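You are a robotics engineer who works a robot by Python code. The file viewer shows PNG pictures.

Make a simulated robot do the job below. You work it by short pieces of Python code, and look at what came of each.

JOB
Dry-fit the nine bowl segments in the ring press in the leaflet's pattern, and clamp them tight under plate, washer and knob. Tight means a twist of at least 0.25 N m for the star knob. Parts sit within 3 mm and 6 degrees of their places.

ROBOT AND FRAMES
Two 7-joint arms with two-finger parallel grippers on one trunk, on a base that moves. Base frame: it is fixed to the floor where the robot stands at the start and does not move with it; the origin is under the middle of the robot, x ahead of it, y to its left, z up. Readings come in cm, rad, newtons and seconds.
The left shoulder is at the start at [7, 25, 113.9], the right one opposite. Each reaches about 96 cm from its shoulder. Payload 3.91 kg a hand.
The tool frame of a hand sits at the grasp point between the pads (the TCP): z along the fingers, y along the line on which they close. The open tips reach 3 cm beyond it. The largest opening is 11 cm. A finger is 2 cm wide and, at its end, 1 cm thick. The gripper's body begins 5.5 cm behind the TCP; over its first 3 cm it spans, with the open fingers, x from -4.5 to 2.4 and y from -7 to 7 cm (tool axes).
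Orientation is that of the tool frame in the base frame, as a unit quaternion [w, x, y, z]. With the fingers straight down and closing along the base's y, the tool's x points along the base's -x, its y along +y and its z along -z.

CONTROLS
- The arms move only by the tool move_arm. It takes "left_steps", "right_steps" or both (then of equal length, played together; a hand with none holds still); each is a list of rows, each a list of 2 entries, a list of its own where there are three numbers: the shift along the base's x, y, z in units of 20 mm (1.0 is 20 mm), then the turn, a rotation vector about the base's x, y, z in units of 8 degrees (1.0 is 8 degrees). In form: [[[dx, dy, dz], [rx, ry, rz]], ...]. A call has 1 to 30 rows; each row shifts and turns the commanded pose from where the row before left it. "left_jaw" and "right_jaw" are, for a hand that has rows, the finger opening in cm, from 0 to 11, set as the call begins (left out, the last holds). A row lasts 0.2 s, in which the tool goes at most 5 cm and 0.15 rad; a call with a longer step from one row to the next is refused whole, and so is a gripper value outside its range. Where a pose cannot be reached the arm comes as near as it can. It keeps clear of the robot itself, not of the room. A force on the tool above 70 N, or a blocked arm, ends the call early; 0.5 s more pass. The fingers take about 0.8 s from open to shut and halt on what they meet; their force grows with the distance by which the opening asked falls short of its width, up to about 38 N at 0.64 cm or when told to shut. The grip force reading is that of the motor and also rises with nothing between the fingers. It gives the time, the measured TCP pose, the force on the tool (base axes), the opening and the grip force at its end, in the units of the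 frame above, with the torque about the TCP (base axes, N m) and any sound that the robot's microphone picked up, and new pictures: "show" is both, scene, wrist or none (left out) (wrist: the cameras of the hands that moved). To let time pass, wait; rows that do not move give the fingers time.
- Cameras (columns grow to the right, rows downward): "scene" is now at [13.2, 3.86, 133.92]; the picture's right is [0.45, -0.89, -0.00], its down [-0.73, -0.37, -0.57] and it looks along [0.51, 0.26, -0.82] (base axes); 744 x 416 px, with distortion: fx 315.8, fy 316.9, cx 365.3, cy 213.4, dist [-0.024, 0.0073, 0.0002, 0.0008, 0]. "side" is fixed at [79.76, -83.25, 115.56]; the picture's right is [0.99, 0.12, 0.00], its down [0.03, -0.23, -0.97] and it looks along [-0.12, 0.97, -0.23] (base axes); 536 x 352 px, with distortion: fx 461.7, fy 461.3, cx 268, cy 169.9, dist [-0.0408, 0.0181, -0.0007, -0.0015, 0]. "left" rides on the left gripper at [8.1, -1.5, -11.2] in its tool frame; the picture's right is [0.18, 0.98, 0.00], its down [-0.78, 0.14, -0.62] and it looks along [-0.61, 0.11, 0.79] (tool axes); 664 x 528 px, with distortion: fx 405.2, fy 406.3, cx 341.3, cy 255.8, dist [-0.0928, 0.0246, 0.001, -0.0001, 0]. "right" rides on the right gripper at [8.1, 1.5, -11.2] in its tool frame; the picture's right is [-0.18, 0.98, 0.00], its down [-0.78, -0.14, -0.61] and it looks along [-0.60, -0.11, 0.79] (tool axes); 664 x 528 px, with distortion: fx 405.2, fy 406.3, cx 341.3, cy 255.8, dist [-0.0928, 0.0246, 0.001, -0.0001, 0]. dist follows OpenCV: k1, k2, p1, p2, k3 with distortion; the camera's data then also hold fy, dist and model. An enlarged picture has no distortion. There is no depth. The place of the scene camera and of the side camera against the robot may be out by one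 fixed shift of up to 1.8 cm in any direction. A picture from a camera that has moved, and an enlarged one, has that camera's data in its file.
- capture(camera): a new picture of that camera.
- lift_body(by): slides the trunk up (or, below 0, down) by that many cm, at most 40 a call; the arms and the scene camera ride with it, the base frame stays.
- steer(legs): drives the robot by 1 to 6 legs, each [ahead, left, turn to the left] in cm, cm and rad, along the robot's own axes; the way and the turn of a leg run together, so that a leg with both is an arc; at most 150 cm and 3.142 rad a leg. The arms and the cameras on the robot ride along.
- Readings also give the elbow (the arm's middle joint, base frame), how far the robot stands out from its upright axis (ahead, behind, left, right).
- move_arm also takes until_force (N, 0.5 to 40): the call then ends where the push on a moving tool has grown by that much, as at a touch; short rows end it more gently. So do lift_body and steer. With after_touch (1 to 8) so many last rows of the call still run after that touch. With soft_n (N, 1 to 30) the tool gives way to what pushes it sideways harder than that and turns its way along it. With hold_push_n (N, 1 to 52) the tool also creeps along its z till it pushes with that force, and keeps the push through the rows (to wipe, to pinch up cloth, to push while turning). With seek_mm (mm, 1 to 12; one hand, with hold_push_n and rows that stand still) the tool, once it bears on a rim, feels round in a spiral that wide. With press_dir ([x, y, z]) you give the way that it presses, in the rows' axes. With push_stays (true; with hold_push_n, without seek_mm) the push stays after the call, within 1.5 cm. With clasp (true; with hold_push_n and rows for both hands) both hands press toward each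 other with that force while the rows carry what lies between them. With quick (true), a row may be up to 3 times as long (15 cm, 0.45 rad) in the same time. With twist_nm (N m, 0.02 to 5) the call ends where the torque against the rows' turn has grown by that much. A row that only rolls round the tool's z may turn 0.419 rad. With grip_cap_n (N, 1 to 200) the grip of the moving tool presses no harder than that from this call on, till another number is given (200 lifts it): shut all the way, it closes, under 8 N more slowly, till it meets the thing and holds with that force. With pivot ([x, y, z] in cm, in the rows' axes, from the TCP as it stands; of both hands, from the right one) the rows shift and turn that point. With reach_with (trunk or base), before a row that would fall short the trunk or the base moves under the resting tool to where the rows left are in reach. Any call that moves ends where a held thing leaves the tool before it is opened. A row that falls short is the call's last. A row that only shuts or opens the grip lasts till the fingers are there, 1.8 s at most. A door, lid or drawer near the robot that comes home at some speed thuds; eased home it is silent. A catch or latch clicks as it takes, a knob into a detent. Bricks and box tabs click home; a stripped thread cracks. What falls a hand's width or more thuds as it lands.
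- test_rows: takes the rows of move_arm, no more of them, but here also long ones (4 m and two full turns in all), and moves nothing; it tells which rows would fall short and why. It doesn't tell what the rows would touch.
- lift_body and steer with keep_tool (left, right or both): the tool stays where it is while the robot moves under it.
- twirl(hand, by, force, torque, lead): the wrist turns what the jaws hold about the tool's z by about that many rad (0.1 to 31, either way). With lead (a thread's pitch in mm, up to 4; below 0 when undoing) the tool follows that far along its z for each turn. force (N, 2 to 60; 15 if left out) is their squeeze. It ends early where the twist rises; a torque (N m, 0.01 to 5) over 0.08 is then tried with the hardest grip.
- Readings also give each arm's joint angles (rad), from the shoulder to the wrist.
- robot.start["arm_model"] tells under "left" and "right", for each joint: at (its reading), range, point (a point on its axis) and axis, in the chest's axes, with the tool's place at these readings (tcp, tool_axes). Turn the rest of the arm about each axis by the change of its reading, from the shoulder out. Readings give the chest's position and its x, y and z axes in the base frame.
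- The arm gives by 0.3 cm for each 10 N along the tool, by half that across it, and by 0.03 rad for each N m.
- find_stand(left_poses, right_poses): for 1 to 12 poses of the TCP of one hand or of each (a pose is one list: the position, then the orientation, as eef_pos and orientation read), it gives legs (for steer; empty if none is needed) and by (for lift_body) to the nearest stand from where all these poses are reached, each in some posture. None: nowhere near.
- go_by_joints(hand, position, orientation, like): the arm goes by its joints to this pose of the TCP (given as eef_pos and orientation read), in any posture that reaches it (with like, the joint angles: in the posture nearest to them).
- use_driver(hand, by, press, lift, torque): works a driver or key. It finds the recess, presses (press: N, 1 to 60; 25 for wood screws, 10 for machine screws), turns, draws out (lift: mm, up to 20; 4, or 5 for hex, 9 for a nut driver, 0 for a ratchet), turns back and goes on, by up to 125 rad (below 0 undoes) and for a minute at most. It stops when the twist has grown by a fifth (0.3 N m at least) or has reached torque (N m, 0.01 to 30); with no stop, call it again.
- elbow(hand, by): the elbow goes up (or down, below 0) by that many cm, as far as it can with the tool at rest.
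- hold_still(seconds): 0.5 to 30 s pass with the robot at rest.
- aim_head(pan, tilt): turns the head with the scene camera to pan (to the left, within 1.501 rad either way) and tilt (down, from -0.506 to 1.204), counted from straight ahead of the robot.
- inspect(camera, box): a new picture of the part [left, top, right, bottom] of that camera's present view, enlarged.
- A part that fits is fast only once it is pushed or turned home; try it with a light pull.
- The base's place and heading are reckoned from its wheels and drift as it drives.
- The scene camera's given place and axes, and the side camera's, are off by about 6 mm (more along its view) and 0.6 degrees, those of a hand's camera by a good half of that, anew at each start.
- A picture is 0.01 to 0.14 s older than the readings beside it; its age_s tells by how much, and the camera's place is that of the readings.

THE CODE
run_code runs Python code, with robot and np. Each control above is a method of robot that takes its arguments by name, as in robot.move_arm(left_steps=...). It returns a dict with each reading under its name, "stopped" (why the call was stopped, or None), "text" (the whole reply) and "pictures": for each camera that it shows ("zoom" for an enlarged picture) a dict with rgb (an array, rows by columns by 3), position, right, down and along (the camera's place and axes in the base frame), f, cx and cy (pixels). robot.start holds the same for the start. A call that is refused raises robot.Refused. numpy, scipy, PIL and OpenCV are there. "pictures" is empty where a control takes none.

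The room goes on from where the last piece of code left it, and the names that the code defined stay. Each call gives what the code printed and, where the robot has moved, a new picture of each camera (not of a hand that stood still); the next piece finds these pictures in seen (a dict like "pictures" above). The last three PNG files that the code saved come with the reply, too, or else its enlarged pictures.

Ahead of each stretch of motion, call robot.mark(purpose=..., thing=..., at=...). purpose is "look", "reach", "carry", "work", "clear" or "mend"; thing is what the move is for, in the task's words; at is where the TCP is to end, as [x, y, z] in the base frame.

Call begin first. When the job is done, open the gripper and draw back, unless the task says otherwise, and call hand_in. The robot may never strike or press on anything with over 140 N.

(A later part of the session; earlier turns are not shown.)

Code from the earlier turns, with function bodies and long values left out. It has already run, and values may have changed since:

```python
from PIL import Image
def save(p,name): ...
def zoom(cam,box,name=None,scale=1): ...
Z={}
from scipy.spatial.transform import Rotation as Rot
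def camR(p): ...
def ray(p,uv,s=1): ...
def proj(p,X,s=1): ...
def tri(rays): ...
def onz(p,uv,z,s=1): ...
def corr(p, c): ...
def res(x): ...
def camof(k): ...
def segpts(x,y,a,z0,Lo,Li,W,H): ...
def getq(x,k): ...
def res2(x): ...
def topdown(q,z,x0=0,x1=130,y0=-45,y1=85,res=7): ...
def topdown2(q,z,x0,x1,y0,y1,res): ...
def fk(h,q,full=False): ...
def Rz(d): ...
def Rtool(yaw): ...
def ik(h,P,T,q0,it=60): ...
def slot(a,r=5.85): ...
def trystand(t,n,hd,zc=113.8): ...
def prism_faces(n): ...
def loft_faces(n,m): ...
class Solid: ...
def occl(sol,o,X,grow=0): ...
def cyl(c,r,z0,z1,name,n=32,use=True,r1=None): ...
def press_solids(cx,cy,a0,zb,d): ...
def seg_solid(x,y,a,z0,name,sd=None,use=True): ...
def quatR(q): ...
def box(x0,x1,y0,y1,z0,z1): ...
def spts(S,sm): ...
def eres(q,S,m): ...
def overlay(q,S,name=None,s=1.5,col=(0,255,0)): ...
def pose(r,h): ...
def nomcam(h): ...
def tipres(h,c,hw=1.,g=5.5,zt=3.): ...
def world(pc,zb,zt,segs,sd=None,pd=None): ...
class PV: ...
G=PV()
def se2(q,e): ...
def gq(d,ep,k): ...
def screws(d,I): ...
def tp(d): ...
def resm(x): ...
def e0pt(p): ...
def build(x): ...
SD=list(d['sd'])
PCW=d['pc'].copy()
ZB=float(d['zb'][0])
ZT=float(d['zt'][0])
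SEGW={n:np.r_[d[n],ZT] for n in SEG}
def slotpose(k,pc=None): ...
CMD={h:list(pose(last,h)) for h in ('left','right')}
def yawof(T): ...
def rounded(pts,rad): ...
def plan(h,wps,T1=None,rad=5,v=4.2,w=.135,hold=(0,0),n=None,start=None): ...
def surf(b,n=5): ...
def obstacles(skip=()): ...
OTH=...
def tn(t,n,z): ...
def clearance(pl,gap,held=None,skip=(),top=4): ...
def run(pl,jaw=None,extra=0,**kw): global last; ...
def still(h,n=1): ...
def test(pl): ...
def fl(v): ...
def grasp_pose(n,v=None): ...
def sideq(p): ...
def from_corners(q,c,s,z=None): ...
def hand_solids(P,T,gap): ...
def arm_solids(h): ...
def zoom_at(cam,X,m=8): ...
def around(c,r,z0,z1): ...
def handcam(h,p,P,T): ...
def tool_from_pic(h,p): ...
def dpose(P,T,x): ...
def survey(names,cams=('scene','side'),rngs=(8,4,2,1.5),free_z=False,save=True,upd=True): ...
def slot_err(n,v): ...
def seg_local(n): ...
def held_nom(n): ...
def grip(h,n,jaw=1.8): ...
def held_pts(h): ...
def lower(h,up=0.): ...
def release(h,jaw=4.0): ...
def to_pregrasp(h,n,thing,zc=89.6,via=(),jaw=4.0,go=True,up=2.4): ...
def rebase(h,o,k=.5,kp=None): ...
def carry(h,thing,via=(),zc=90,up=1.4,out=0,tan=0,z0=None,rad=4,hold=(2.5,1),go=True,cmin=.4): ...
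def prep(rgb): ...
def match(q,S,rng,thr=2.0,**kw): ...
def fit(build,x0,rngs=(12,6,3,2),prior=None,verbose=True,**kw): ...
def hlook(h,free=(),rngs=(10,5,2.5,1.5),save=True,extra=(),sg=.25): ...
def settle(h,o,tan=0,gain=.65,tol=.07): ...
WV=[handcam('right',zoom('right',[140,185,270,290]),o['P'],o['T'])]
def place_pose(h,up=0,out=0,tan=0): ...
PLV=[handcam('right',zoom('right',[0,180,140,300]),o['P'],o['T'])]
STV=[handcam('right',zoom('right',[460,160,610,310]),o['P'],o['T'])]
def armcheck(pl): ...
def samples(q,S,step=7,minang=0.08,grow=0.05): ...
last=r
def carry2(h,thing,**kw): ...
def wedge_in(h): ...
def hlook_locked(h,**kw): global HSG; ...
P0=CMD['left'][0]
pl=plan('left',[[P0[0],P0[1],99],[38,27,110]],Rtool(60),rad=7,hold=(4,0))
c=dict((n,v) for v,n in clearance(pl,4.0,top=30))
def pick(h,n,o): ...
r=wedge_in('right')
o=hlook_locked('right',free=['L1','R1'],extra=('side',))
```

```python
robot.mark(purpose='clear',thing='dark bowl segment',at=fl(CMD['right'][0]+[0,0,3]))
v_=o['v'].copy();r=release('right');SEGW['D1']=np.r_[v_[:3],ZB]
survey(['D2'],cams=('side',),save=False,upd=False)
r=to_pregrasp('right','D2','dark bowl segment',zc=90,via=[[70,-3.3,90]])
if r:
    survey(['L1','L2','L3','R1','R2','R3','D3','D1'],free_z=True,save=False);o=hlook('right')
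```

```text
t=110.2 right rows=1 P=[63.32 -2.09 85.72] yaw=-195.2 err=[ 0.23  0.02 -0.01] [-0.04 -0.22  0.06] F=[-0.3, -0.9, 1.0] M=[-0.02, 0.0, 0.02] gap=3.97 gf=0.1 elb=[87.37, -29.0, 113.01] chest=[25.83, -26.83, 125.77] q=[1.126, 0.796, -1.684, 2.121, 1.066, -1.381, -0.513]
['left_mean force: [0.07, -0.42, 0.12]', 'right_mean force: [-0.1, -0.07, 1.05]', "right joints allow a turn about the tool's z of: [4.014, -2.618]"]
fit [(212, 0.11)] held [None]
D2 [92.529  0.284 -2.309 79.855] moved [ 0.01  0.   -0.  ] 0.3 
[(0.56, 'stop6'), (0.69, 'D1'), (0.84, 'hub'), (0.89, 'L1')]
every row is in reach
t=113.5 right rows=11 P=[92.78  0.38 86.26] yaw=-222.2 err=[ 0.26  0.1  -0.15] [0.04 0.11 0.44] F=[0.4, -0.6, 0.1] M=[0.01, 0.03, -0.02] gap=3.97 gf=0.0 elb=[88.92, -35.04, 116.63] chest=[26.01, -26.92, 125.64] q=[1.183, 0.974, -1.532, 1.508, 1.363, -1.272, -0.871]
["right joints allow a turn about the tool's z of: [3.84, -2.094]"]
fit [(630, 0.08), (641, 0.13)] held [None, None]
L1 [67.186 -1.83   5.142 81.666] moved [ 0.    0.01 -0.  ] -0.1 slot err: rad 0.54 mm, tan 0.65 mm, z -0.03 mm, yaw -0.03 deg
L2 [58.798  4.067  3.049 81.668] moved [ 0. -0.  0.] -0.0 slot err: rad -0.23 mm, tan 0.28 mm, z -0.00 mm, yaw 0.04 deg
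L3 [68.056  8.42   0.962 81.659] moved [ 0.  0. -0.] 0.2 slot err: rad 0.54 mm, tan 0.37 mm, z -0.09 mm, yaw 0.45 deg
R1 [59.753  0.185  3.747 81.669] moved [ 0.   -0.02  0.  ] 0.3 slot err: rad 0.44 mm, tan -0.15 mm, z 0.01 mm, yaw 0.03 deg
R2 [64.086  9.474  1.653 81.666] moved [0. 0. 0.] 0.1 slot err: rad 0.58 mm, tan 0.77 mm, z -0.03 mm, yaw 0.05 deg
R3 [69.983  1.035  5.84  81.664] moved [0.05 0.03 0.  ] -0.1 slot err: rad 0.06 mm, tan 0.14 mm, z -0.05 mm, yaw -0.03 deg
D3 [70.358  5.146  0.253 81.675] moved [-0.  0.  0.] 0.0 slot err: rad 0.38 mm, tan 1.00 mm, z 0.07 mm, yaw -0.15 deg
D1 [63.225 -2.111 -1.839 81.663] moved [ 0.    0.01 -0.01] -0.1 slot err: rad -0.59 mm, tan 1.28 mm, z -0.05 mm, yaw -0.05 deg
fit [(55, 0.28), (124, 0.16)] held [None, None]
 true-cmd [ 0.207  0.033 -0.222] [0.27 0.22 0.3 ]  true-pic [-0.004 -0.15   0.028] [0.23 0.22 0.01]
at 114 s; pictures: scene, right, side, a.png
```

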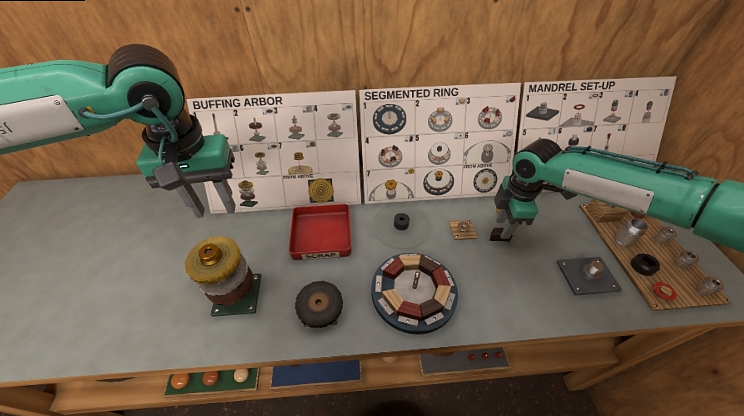

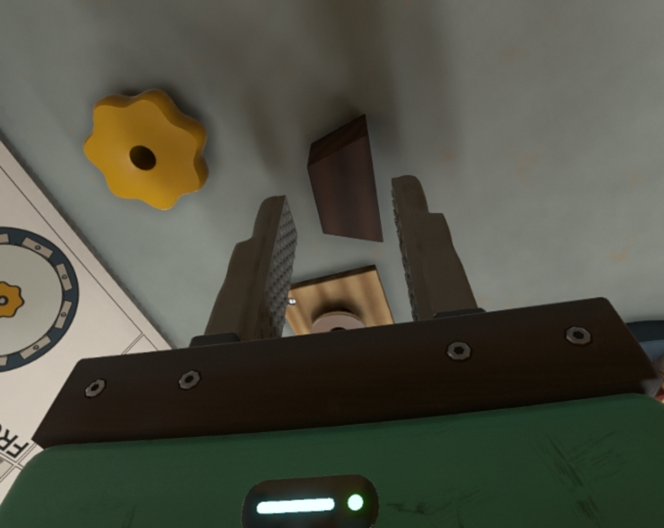

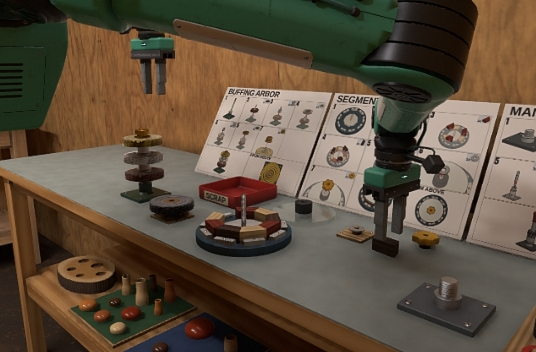

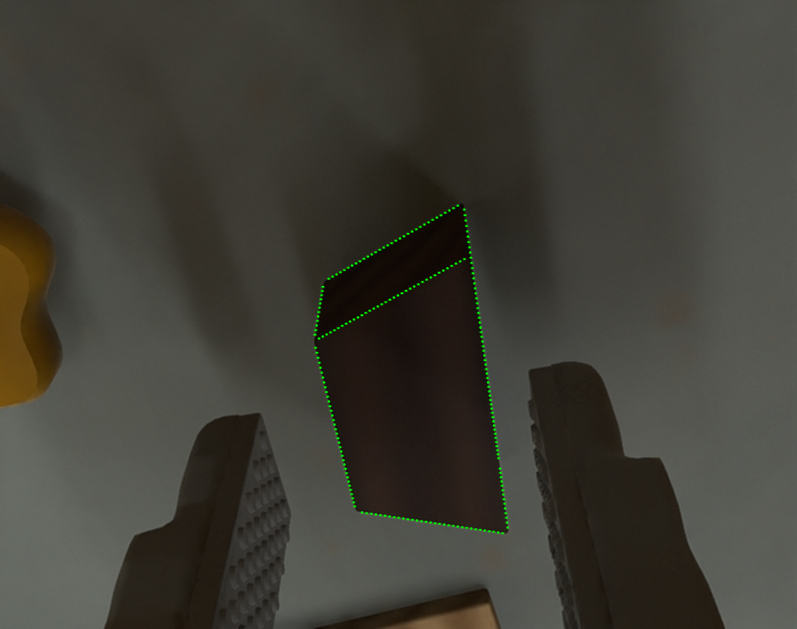

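```python
KV=[handcam('right',zoom('right',[65,80,230,215]),o['P'],o['T'])]
pick('right','D2',o);TAN=.04
r=carry2('right','dark bowl segment',z0=91,via=[[67,12,91.5]],zc=91.5,rad=3.5,out=1.4,up=1.5,hold=(2.5,3))
if r: o=hlook('right',extra=('side','scene'),rngs=(14,8,4,2,1.5))
```

```text
t=114.4 right rows=3 P=[92.62  0.41 84.06] yaw=-222.8 err=[0.1  0.13 0.05] [-0.38 -0.34 -0.18] F=[0.4, 0.8, -0.4] M=[-0.01, -0.04, -0.02] gap=3.97 gf=0.0 elb=[89.08, -34.41, 115.96] chest=[25.99, -26.93, 125.76] q=[1.168, 0.955, -1.562, 1.48, 1.351, -1.236, -0.859]
["right joints allow a turn about the tool's z of: [3.84, -2.094]"]
t=115.0 right rows=1 P=[92.65  0.39 84.05] yaw=-222.8 err=[0.13 0.11 0.04] [-0.45 -0.2  -0.18] F=[-0.6, -0.1, -0.7] M=[0.01, 0.0, 0.01] gap=2.47 gf=26.8 elb=[89.08, -34.41, 115.96] chest=[25.98, -26.94, 125.76] q=[1.168, 0.955, -1.562, 1.48, 1.353, -1.236, -0.86]
['left_mean force: [0.07, -0.39, 0.04]', 'right_mean force: [0.22, -0.18, -0.06]', "right joints allow a turn about the tool's z of: [3.84, -2.094]"]
[(0.52, 'R2'), (0.53, 'L2'), (0.64, 'stop3'), (1.02, 'stop4'), (1.06, 'stop2'), (1.5, 'base')]
every row is in reach
NOT RUN
arm axis to arbor min 28.3, elbow z min 109.4, ik err 0.000 q end [ 1.09  0.52 -1.52  1.86  1.12 -1.51  1.54] q min [ 1.09  0.52 -1.56  1.47  1.12 -1.55 -0.87] max [ 1.25  0.98 -1.48  1.88  1.39 -1.23  1.54]
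{'arbor': 20.15, 'stud': 2.97} 17 [[65.61  11.16  91.495]
 [62.939 10.22  91.5  ]
 [60.456  9.131 90.854]
 [59.504  8.714 88.686]
 [59.492  8.708 87.319]]
t=119.4 right rows=17 P=[59.66  8.69 87.58] yaw=44.6 err=[ 0.17 -0.02  0.26] [-0.19  0.17 -0.09] F=[-0.6, 0.0, -0.1] M=[-0.01, 0.0, 0.01] gap=2.46 gf=37.5 elb=[83.44, -20.15, 109.59] chest=[25.81, -26.67, 125.7] q=[1.093, 0.534, -1.51, 1.881, 1.124, -1.518, 1.539]
["right joints allow a turn about the tool's z of: [1.745, -4.712]"]
fit [(429, 0.17), (369, 0.18), (408, 0.15), (416, 0.1)] held [(36, 0.43), (82, 0.16), (40, 0.38), (7, 0.46)]
 true-cmd [ 0.082 -0.169  0.201] [-0.1   0.12  0.01]  true-pic [-0.066 -0.046  0.011] [ 0.06 -0.12  0.1 ]
 held [-0.124  0.03   4.23 ] [ 0.02 -0.08 -0.06] | up [0.001 0.001 1.   ] slot err: rad 12.53 mm, tan -0.12 mm, z 16.21 mm, yaw 0.06 deg
at 119 s; pictures: scene, right, side, a.png, b.png, c.png
```

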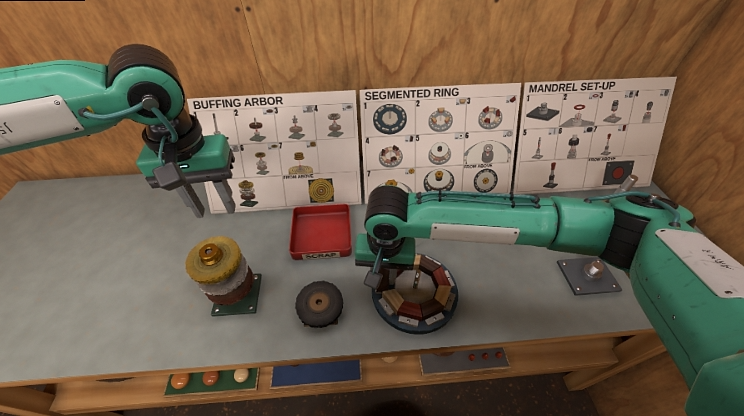

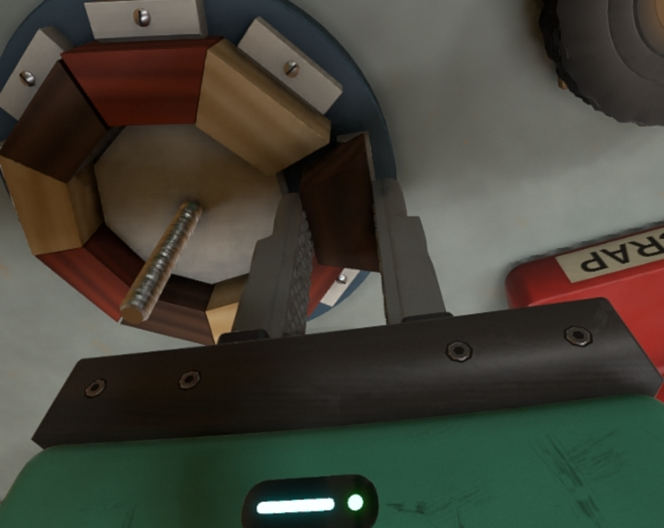

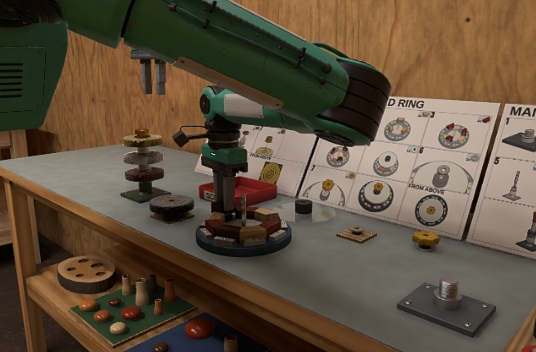

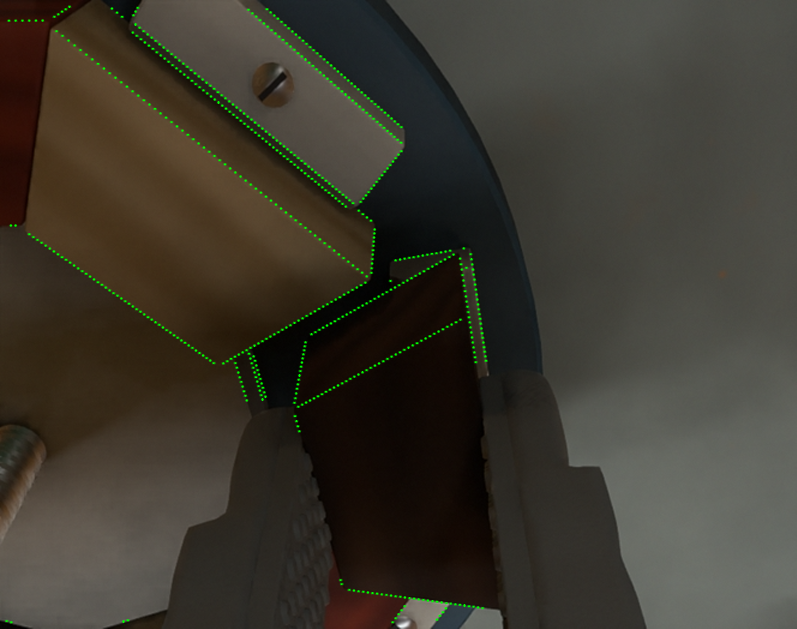

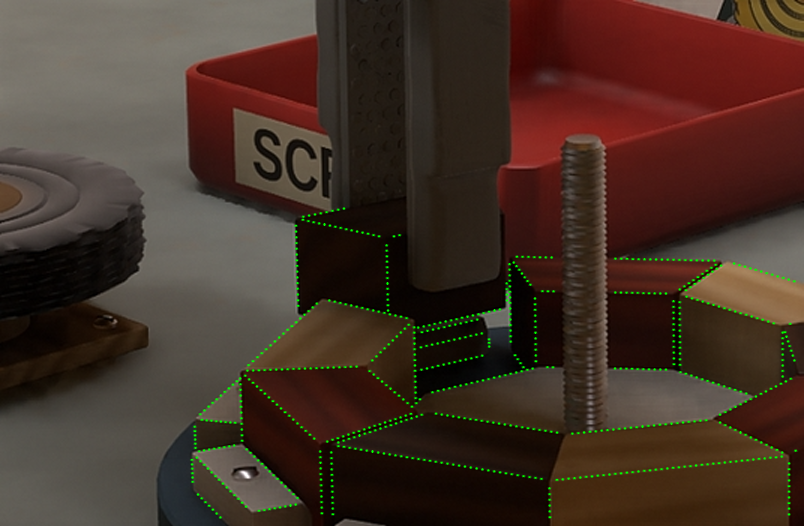

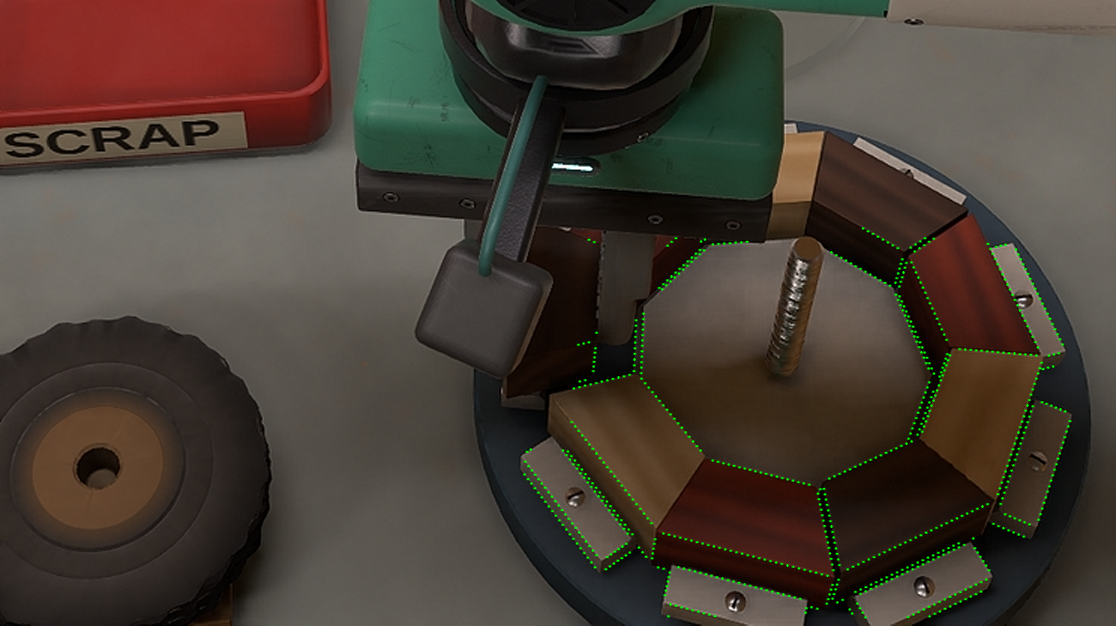

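```python
rebase('right',o,kp=.7);r=wedge_in('right');o=hlook_locked('right',free=['L2','R2'],extra=('side',))
```

```text
t=121.3 right rows=8 P=[60.41  7.67 85.93] yaw=44.8 err=[0.01 0.05 0.06] [-0.2   0.21  0.18] F=[0.1, -0.3, 0.3] M=[0.02, 0.03, 0.03] gap=2.46 gf=36.9 elb=[83.59, -20.92, 109.15] chest=[25.81, -26.69, 125.7] q=[1.079, 0.56, -1.534, 1.881, 1.107, -1.484, 1.525]
["right joints allow a turn about the tool's z of: [1.92, -4.712]"]
fit [(406, 0.17), (337, 0.14), (464, 0.16)] held [(14, 1.46), (21, 0.07), (7, 0.89)]
 true-cmd [-0.015 -0.025  0.044] [-0.16  0.06  0.06]  true-pic [-0.166  0.027 -0.022] [ 0.02 -0.18  0.04]
  L2 moved [-0.013 -0.008  0.    -0.001] slot err: rad -0.10 mm, tan 0.37 mm, z -0.01 mm, yaw 0.06 deg
  R2 moved [ 0.    -0.025 -0.     0.   ] slot err: rad 0.34 mm, tan 0.79 mm, z -0.03 mm, yaw 0.04 deg
 held [-0.125  0.03   4.23 ] [-0.   -0.02 -0.  ] | up [0.002 0.003 1.   ] slot err: rad 0.07 mm, tan 0.80 mm, z 0.13 mm, yaw 0.01 deg
at 121 s; pictures: scene, right, side, a.png, b.png
```

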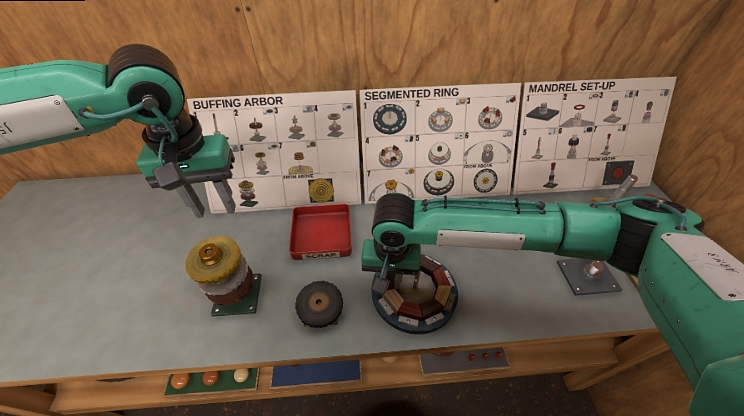

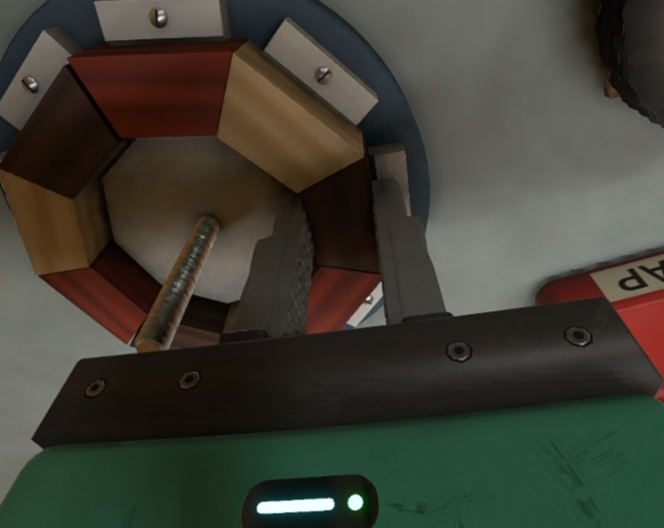

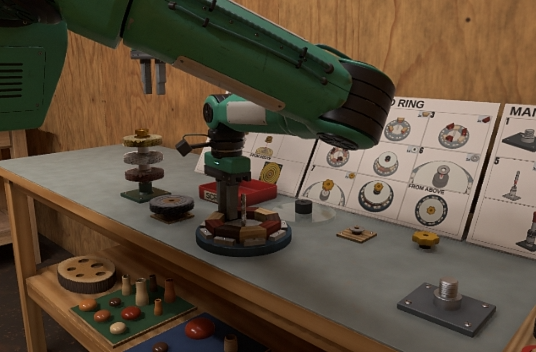

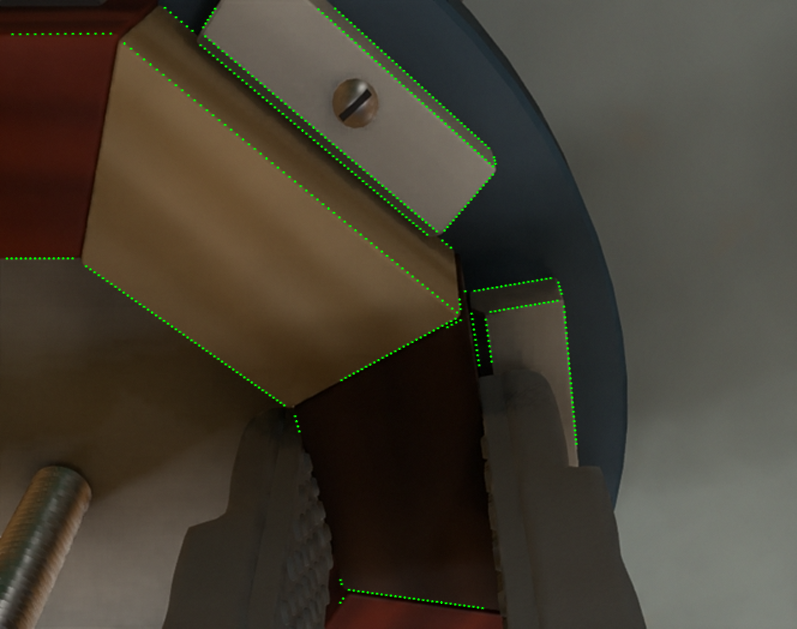

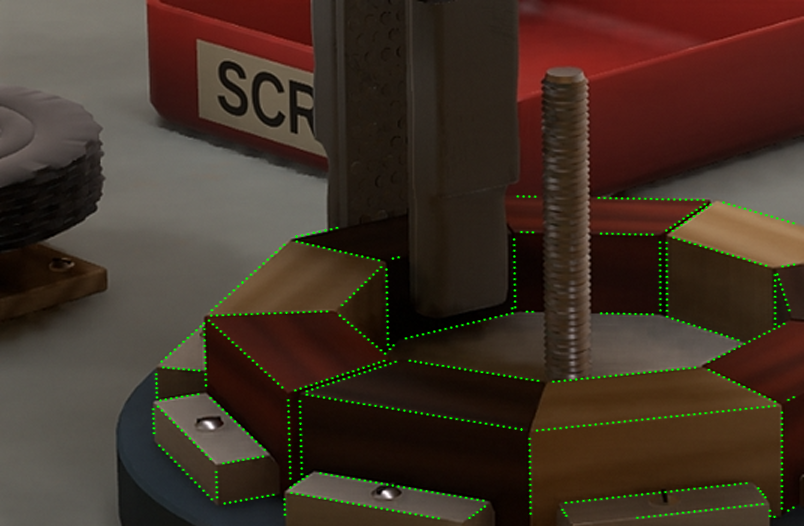

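```python
v_=o['v'].copy()
dG=G.d();QS={k:gq(dG,1,k) for k in ('sc_back','r_a','r_b')};QS['si_plate']=sideq(Z['si_plate']);QS['si_knob']=sideq(Z['si_knob']);QS['sc_segB']=gq(dG,0,'sc_segB')
def ring(c,r,z,name,n=32):
    s=cyl(np.array(c),r,z-.001,z,name,n);s.ghost=True;return s
def plate_solids(c,z0,p,name='plate'):
    d_=cyl(np.array(c),p[0],z0,z0+p[1],name+'disc',64);d_.ghost=True
    return [cyl(np.array(c),p[2],z0+p[1],z0+p[3],name,48),d_,ring(c,p[4],z0+p[3]+.06,name+'hole')]
g=PV();g.add('c',OTH['plate'][0][:2],1);g.add('p',[7,.9,1.9,3.5,.6],.5)
def build(x):
    d=g.d(x);S=plate_solids(d['c'],ZT,d['p']);return [(q,S) for q in (PLV[0],QS['si_plate'],QS['sc_back'],QS['r_b'])]
x=fit(build,g.x,(14,8,4,2),prior=g.prior);print(g.d(x));PLC=g.d(x)['c'].copy();PLP=g.d(x)['p'].copy();B=build(x)
def tile(ims,name):
    hh=max(i.shape[0] for i in ims);Image.fromarray(np.hstack([np.pad(i,((0,hh-i.shape[0]),(0,0),(0,0))) for i in ims])).save(name)
tile([overlay(*B[0],s=1),overlay(*B[1],s=1.5)],'a.png')
QS['si_w']=sideq(zoom('side',[335,220,380,248]))
g=PV();g.add('c',OTH['washer'][0][:2],1);g.add('p',[1.5,.55,81.6,.2],.3);g.add('c2',OTH['washer'][0][:2],1);g.add('q',[.4,81.9,1.0,80.35],.3)
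def build(x):
    d=g.d(x);p=d['p'];q=d['q'];S=[cyl(d['c'],p[0],p[2]-p[3],p[2],'w',48),ring(d['c'],p[1],p[2]+.06,'wh'),cyl(d['c2'],q[0],p[2],q[1],'peg',24,False),cyl(d['c2'],q[2],q[3],p[2]-p[3],'ped',32)]
    return [(q,S) for q in (WV[1],QS['si_w'],WV[0],QS['sc_back'],QS['r_a'],QS['sc_segB'])]
x=fit(build,g.x,(12,6,3,2),prior=g.prior);print(g.d(x));WD={k:v.copy() for k,v in g.d(x).items()};B=build(x)
tile([overlay(*B[0],s=1),overlay(*B[1],s=1.5)],'b.png')
QS['si_stud']=sideq(zoom('side',[225,190,265,218]))
S=[cyl(PCW,.5,ZB+.58,ZB+7.42,'st',24)]
tile([overlay(KV[0],[],s=1),overlay(QS['si_stud'],S,s=1.5)],'c.png')
```

```text
fit [(120, 0.6), (212, 0.48), (210, 0.29), (184, 0.4)] held [None, None, None, None]
{'c': array([75.595, 19.03 ]), 'p': array([7.389, 0.979, 1.971, 3.361, 0.636])}
fit [(75, 0.8), (83, 0.38), (63, 0.33), (75, 0.38), (68, 0.39), (85, 0.71)] held [None, None, None, None, None, None]
{'c': array([87.219,  7.769]), 'p': array([ 1.569,  0.55 , 81.566, -0.001]), 'c2': array([87.255,  7.938]), 'q': array([ 0.4  , 81.9  ,  1.006, 80.346])}
at 121 s; pictures: a.png, b.png, c.png
```

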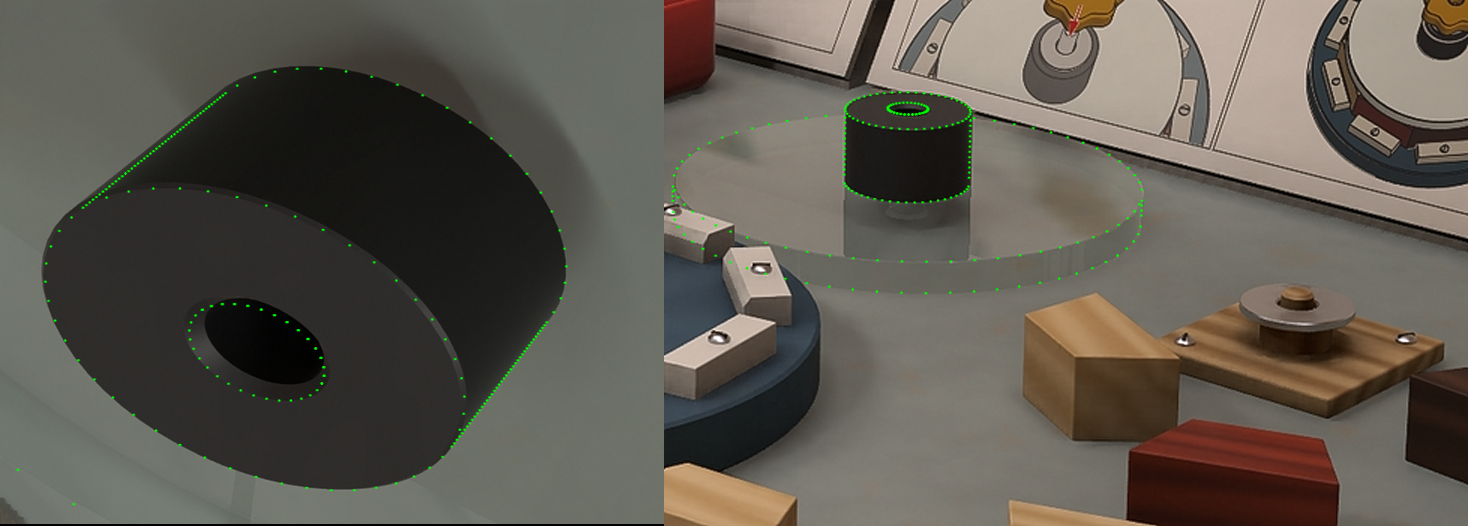

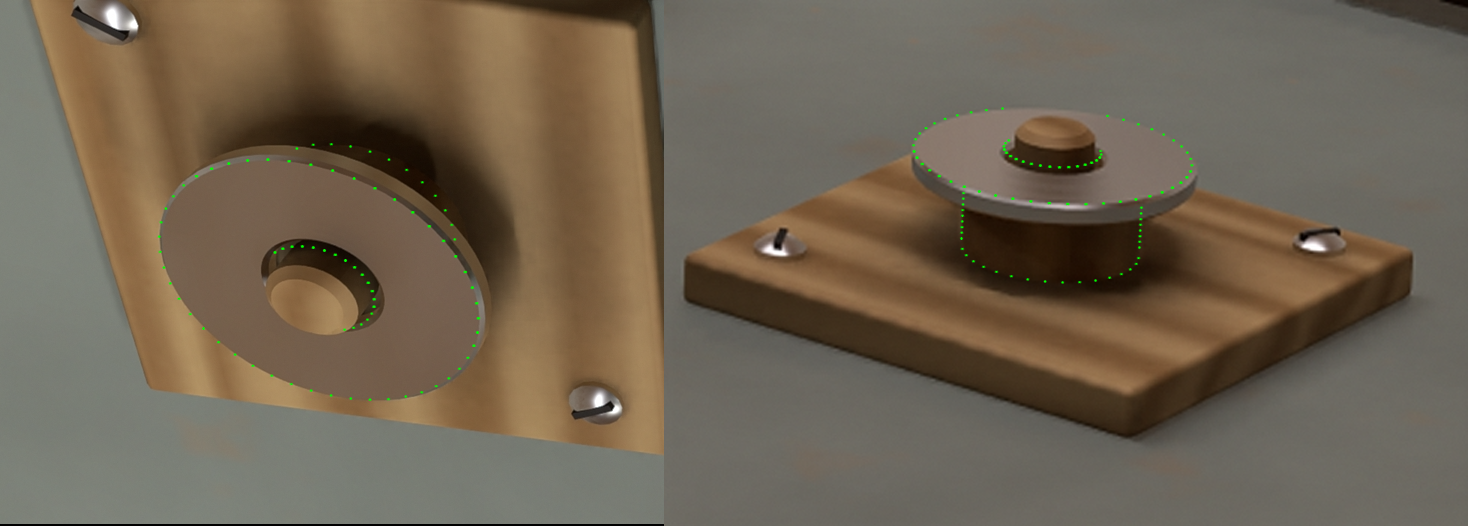

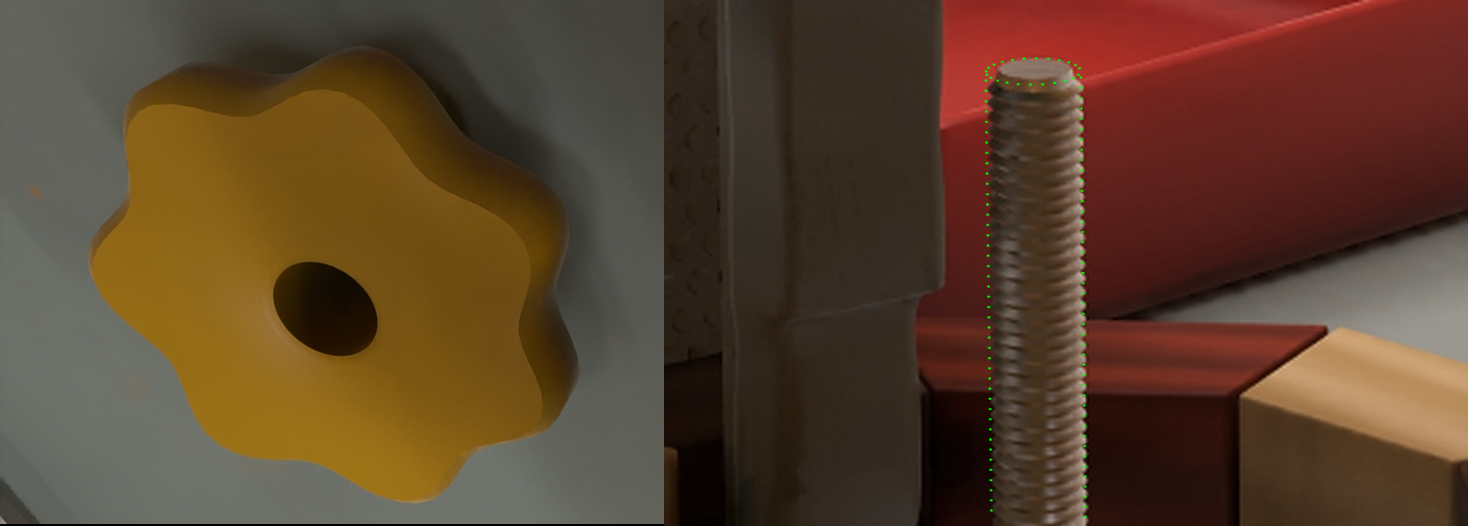

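```python
robot.mark(purpose='clear',thing='dark bowl segment',at=fl(CMD['right'][0]+[0,0,3]))
r=release('right');SEGW['D2']=np.r_[v_[:3],ZB]
OTH['plate']=(np.r_[PLC,0],2.0,ZT,ZT+3.4)
PLZ=4.35;Pg=np.r_[PLC,ZT+PLZ];Tg=Rtool(80);P0=CMD['right'][0]
pl=plan('right',[[P0[0],P0[1],90.5],[Pg[0],Pg[1],90.5],Pg+[0,0,3.3]],Tg,rad=3,hold=(2.5,.5));c=clearance(pl,5.4,top=8);print(c)
assert c[0][0]>.45
robot.mark(purpose='reach',thing='plate',at=fl(Pg));r=run(pl,5.4)
ALL=['L1','L2','L3','R1','R2','R3','D1','D2','D3']
survey(ALL,free_z=True);o=hlook('right',save=False)
```

```text
t=122.0 right rows=1 P=[60.48  7.57 85.86] yaw=44.7 err=[ 0.08 -0.05 -0.01] [-0.24  0.32  0.07] F=[0.8, -0.6, 1.0] M=[0.03, 0.0, -0.03] gap=3.99 gf=0.1 elb=[83.59, -20.92, 109.15] chest=[25.81, -26.68, 125.7] q=[1.077, 0.56, -1.534, 1.881, 1.105, -1.484, 1.525]
['left_mean force: [0.42, -0.09, 0.38]', 'right_mean force: [0.15, -0.08, 0.38]', "right joints allow a turn about the tool's z of: [1.92, -4.712]"]
[(0.65, 'stud'), (0.69, 'stop3'), (0.97, 'hub'), (1.25, 'plate'), (1.37, 'D2'), (1.41, 'L2'), (1.47, 'R2'), (1.55, 'base')]
t=124.4 right rows=9 P=[75.53 19.08 87.53] yaw=79.9 err=[-0.07  0.05  0.02] [-0.32  0.03 -0.14] F=[0.1, -0.5, 0.2] M=[-0.01, -0.01, -0.02] gap=5.38 gf=0.0 elb=[83.39, -16.56, 113.62] chest=[25.84, -26.65, 125.67] q=[1.227, 0.483, -1.513, 1.346, 1.293, -1.407, 0.454]
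["right joints allow a turn about the tool's z of: [2.618, -3.491]"]
fit [(635, 0.09), (639, 0.14)] held [None, None]
L1 [67.186 -1.83   5.141 81.666] moved [ 0. -0. -0.] -0.0 slot err: rad 0.55 mm, tan 0.65 mm, z -0.03 mm, yaw -0.07 deg
L2 [58.788  4.05   3.049 81.669] moved [ 0.   -0.01  0.  ] -0.0 slot err: rad -0.14 mm, tan 0.47 mm, z 0.00 mm, yaw 0.05 deg
L3 [68.054  8.418  0.96  81.66 ] moved [-0. -0.  0.] -0.1 slot err: rad 0.50 mm, tan 0.38 mm, z -0.08 mm, yaw 0.35 deg
R1 [59.752  0.189  3.749 81.664] moved [-0.    0.   -0.01] 0.1 slot err: rad 0.43 mm, tan -0.19 mm, z -0.05 mm, yaw 0.17 deg
R2 [64.088  9.476  1.652 81.666] moved [ 0.    0.03 -0.  ] -0.0 slot err: rad 0.61 mm, tan 0.75 mm, z -0.03 mm, yaw 0.00 deg
R3 [69.972  1.023  5.844 81.667] moved [-0.01 -0.01  0.  ] 0.2 slot err: rad 0.01 mm, tan -0.02 mm, z -0.02 mm, yaw 0.21 deg
D1 [63.223 -2.112 -1.839 81.663] moved [-0. -0.  0.] 0.0 slot err: rad -0.58 mm, tan 1.26 mm, z -0.05 mm, yaw -0.02 deg
D2 [60.422  7.742  2.354 81.645] moved [-0.02  0.05 -0.02] 0.2 slot err: rad 0.59 mm, tan 0.58 mm, z -0.24 mm, yaw 0.21 deg
D3 [70.358  5.138  0.253 81.677] moved [-0.   -0.01  0.  ] 0.0 slot err: rad 0.36 mm, tan 0.93 mm, z 0.08 mm, yaw -0.14 deg
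fit [None, None] held [None, None]
 true-cmd [-0.123  0.059 -0.012] [-0.34  0.02 -0.05]  true-pic [0. 0. 0.] [0. 0. 0.]
at 124 s; pictures: scene, right, side, a.png, b.png
```

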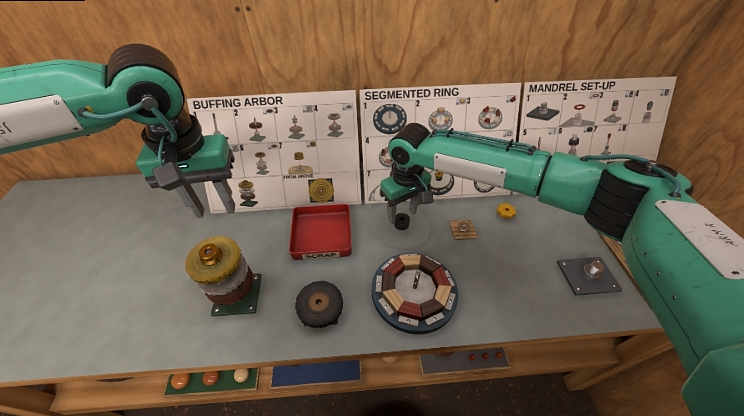

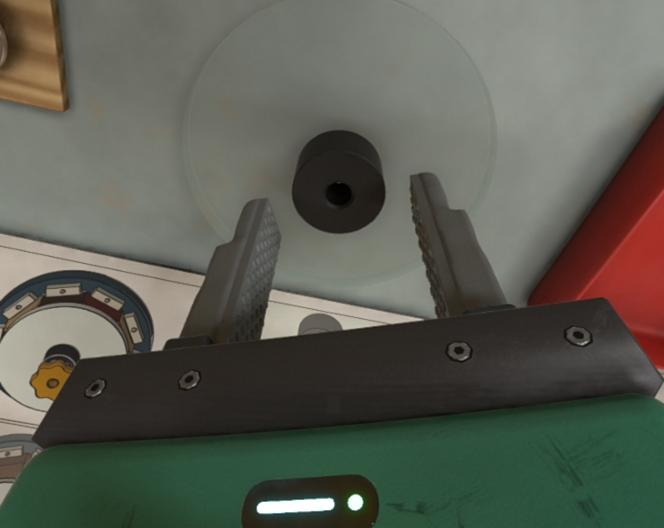

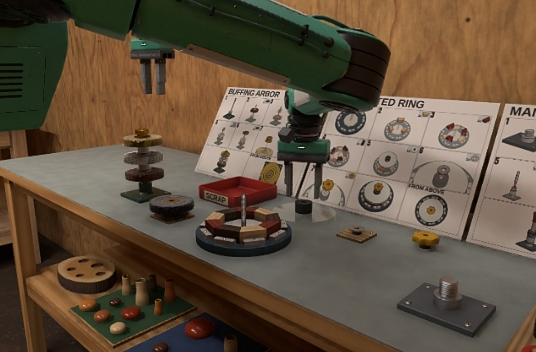

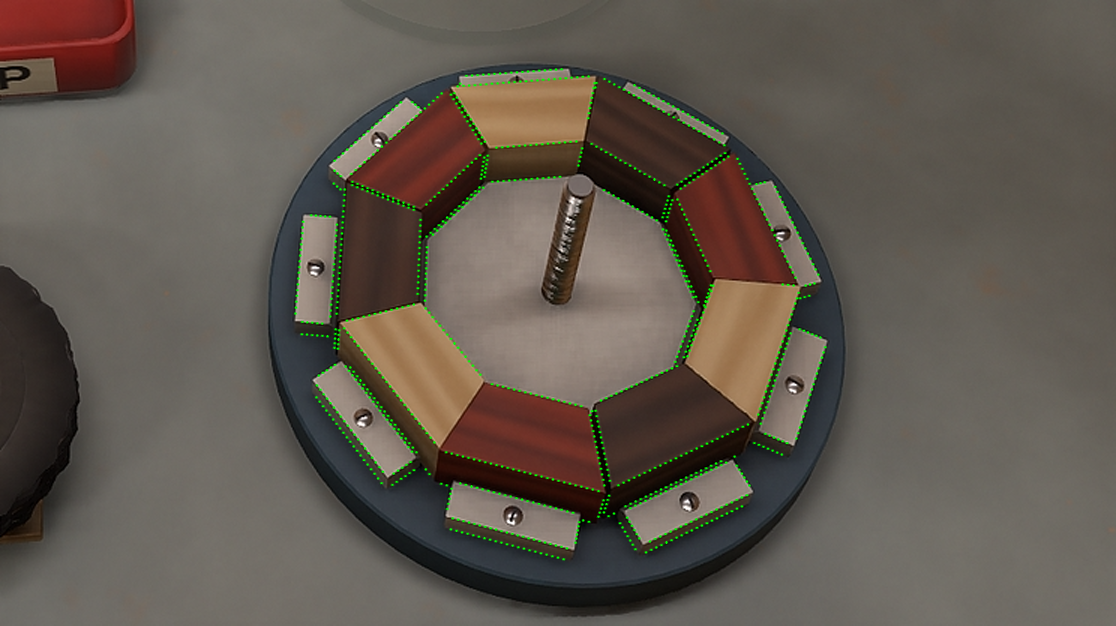

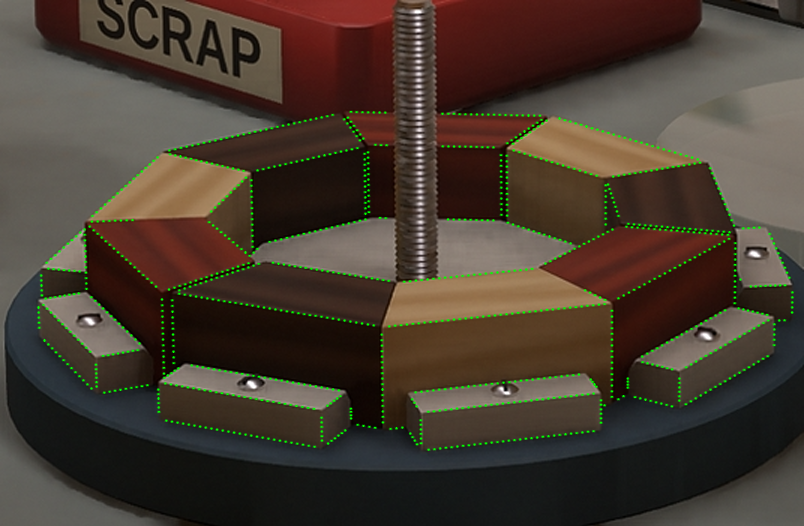

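```python
def xf(S,R,c,pre=''):
    out=[]
    for s in S:
        t=Solid(s.V@R.T+c,s.F,pre+s.name,s.use,s.smooth);t.ghost=getattr(s,'ghost',False);out.append(t)
    return out
STATIC={}
def rlook(h='right',part=None,rngs=(10,5,2.5,1.5),extra=(),hsg=(.3,.05,.3,.004,.004,.004),save=True,rad=5,zr=None):
    full=robot.capture(camera=h)['pictures'][h];zz=zoom(h,[190,70,490,310]);P0,T0=tool_from_pic(h,full);gap=last[h+'_finger_gap']
    g=PV();g.add('t',np.zeros(6),[.2,.2,.2,.002,.002,.002])
    if part:g.add('h',np.zeros(6),hsg)
    Q=[zoom_at(c,around(P0,rad,*(zr or (P0[2]-8,P0[2])))) for c in extra]
    for c in extra:g.add(c,np.zeros(6),[.1,.1,.1,.001,.001,.001] if c=='scene' else [.003,.003,.003,.00005,.00005,.00005])
    A=arm_solids(h)[6:]
    def build(x):
        d=g.d(x);P,T=dpose(P0,T0,d['t']);S=world(PCW,ZB,ZT,SEGW)+hand_solids(P,T,gap)+sum(STATIC.values(),[])
        if part:
            hp,hR=dpose(part['p'],part['R'],d['h']);S=S+xf(part['S'],T@hR,P+T@hp,'held')
        return [(handcam(h,p,P,T),S) for p in (full,zz)]+[(corr(q,d[c]),S+A) for q,c in zip(Q,extra)]
    x=fit(build,g.x,rngs,prior=lambda x:g.prior(x)*.7);d=g.d(x);P,T=dpose(P0,T0,d['t'])
    if save:
        B=build(x);overlay(*B[1],'a.png',1.3)
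        for b,f in zip(B[2:],'bc'):overlay(*b,f+'.png',1.8)
    print(' true-cmd',(P-CMD[h][0]).round(3),np.degrees(Rot.from_matrix(T@CMD[h][1].T).as_rotvec()).round(2),' true-pic',d['t'][:3].round(3),np.degrees(d['t'][3:]).round(2))
    out=dict(P=P,T=T)
    if part:
        part['p'],part['R']=dpose(part['p'],part['R'],d['h']);R=T@part['R'];c=P+T@part['p']
        print(' held',part['p'].round(3),np.degrees(d['h'][3:]).round(2),'| up',R[:,2].round(4),'off stud (mm)',((c[:2]-PCW[:2])*10).round(2),'z',c[2].round(3));out.update(c=c,R=R)
    return out
PLS=plate_solids([0,0],0,PLP)[:2]
STATIC['plate']=xf(PLS,np.eye(3),np.r_[PLC,ZT])
o=rlook(extra=('side',))
```

```text
fit [(109, 0.35), (95, 0.52), (322, 0.2)] held [None, None, None]
 true-cmd [-0.185 -0.089  0.021] [-0.03 -0.1  -0.05]  true-pic [-0.062 -0.147  0.033] [ 0.31 -0.12 -0.  ]
at 124 s; pictures: a.png, b.png
```

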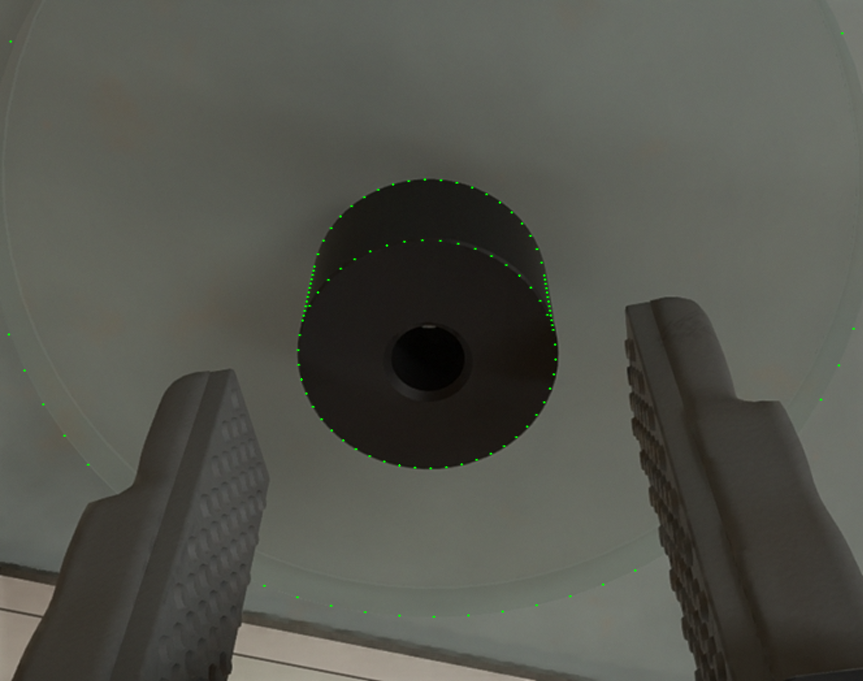

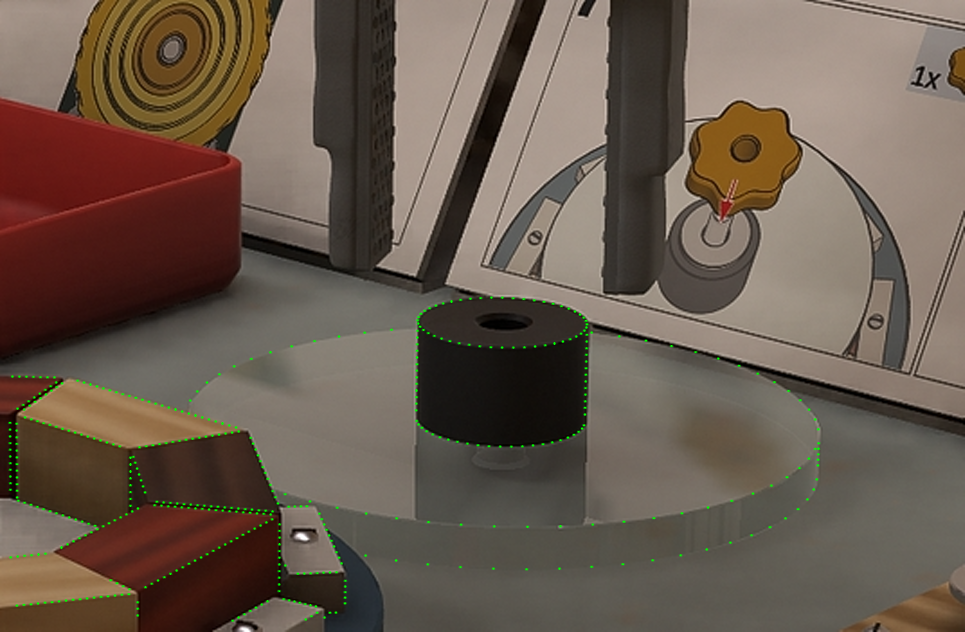

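```python
ZST=ZB+7.42
rebase('right',o,kp=.75);r=run(plan('right',[Pg],Tg,v=2));assert not r['stopped'] and np.linalg.norm(r['right_contact_force'])<4
r=run(still('right'),3.0);assert 3.6<r['right_finger_gap']<4.05
P,T=CMD['right'];part=dict(S=PLS,p=np.array([0,0,PLZ]),R=T.T);STATIC.pop('plate');OTH.pop('plate')
def stud_pose(part,z,yawT=None):
    T=CMD['right'][1] if yawT is None else yawT;up=(T@part['R'])[:,2];T=Rot.from_rotvec(np.cross(up,[0,0,1])).as_matrix()@T
    return np.r_[PCW[:2],z]-T@part['p'],T
Pp,Tp=stud_pose(part,ZST+.55)
pl=plan('right',[[P[0],P[1],95.6],[Pp[0],Pp[1],95.6],Pp],Tp,rad=5,v=3.2);c=clearance(pl,3.9,np.vstack([s.V for s in PLS])@part['R'].T+part['p']);print(c,pl['P'])
assert c[0][0]>.4
robot.mark(purpose='carry',thing='plate',at=fl(stud_pose(part,ZB+SD[3])[0]));r=run(pl)
o=rlook(part=part,extra=('side',),rad=6)
```

```text
t=125.6 right rows=4 P=[75.67 19.19 84.18] yaw=79.9 err=[ 0.07  0.16 -0.03] [-0.41 -0.05 -0.14] F=[-0.2, 0.1, 0.4] M=[0.01, 0.01, 0.01] gap=5.38 gf=0.0 elb=[82.41, -16.5, 111.58] chest=[25.84, -26.63, 125.66] q=[1.183, 0.459, -1.52, 1.285, 1.267, -1.361, 0.428]
["right joints allow a turn about the tool's z of: [2.618, -3.316]"]
t=126.1 right rows=1 P=[75.71 19.15 84.19] yaw=79.7 err=[ 0.11  0.12 -0.02] [-0.48  0.04 -0.3 ] F=[0.9, -0.4, -0.8] M=[0.13, -0.03, 0.01] gap=3.9 gf=36.3 elb=[82.38, -16.47, 111.64] chest=[25.84, -26.63, 125.66] q=[1.183, 0.461, -1.52, 1.285, 1.267, -1.361, 0.426]
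['left_mean force: [-0.1, -0.08, 0.03]', 'right_mean force: [0.0, 0.11, 0.09]', "right joints allow a turn about the tool's z of: [2.618, -3.316]"]
[(1.5, 'stud'), (1.79, 'leaflet'), (2.15, 'base'), (2.81, 'D3')] [[75.595 19.03  84.205]
 [75.595 19.03  85.382]
 [75.595 19.03  87.735]
 [75.588 19.021 90.911]
 [75.084 18.308 93.915]
 [73.539 16.124 95.473]
 [71.71  13.536 95.6  ]
 [69.875 10.943 95.6  ]
 [68.041  8.349 95.6  ]
 [66.208  5.758 95.514]
 [64.893  3.897 94.993]
 [64.646  3.548 93.989]]
t=128.7 right rows=11 P=[64.87  3.72 94.05] yaw=79.8 err=[0.22 0.17 0.06] [-0.4   0.12 -0.23] F=[-0.5, 0.4, -3.1] M=[-0.01, -0.01, 0.0] gap=3.9 gf=36.4 elb=[87.56, -25.82, 115.26] chest=[25.8, -26.73, 125.58] q=[1.227, 0.733, -1.52, 2.053, 1.264, -1.534, 0.895]
["right joints allow a turn about the tool's z of: [2.269, -3.84]"]
fit [(376, 0.27), (439, 0.2), (407, 0.17)] held [(94, 0.5), (66, 0.57), (145, 0.41)]
 true-cmd [0.143 0.034 0.018] [-0.39  0.03 -0.22]  true-pic [ 0.027  0.01  -0.009] [ 0.1   0.06 -0.01]
 held [0.073 0.019 4.233] [-0.08 -0.45 -0.01] | up [ 0.001 -0.001  1.   ] off stud (mm) [ 1.09 -0.63] z 89.774
at 129 s; pictures: scene, right, side, a.png, b.png
```

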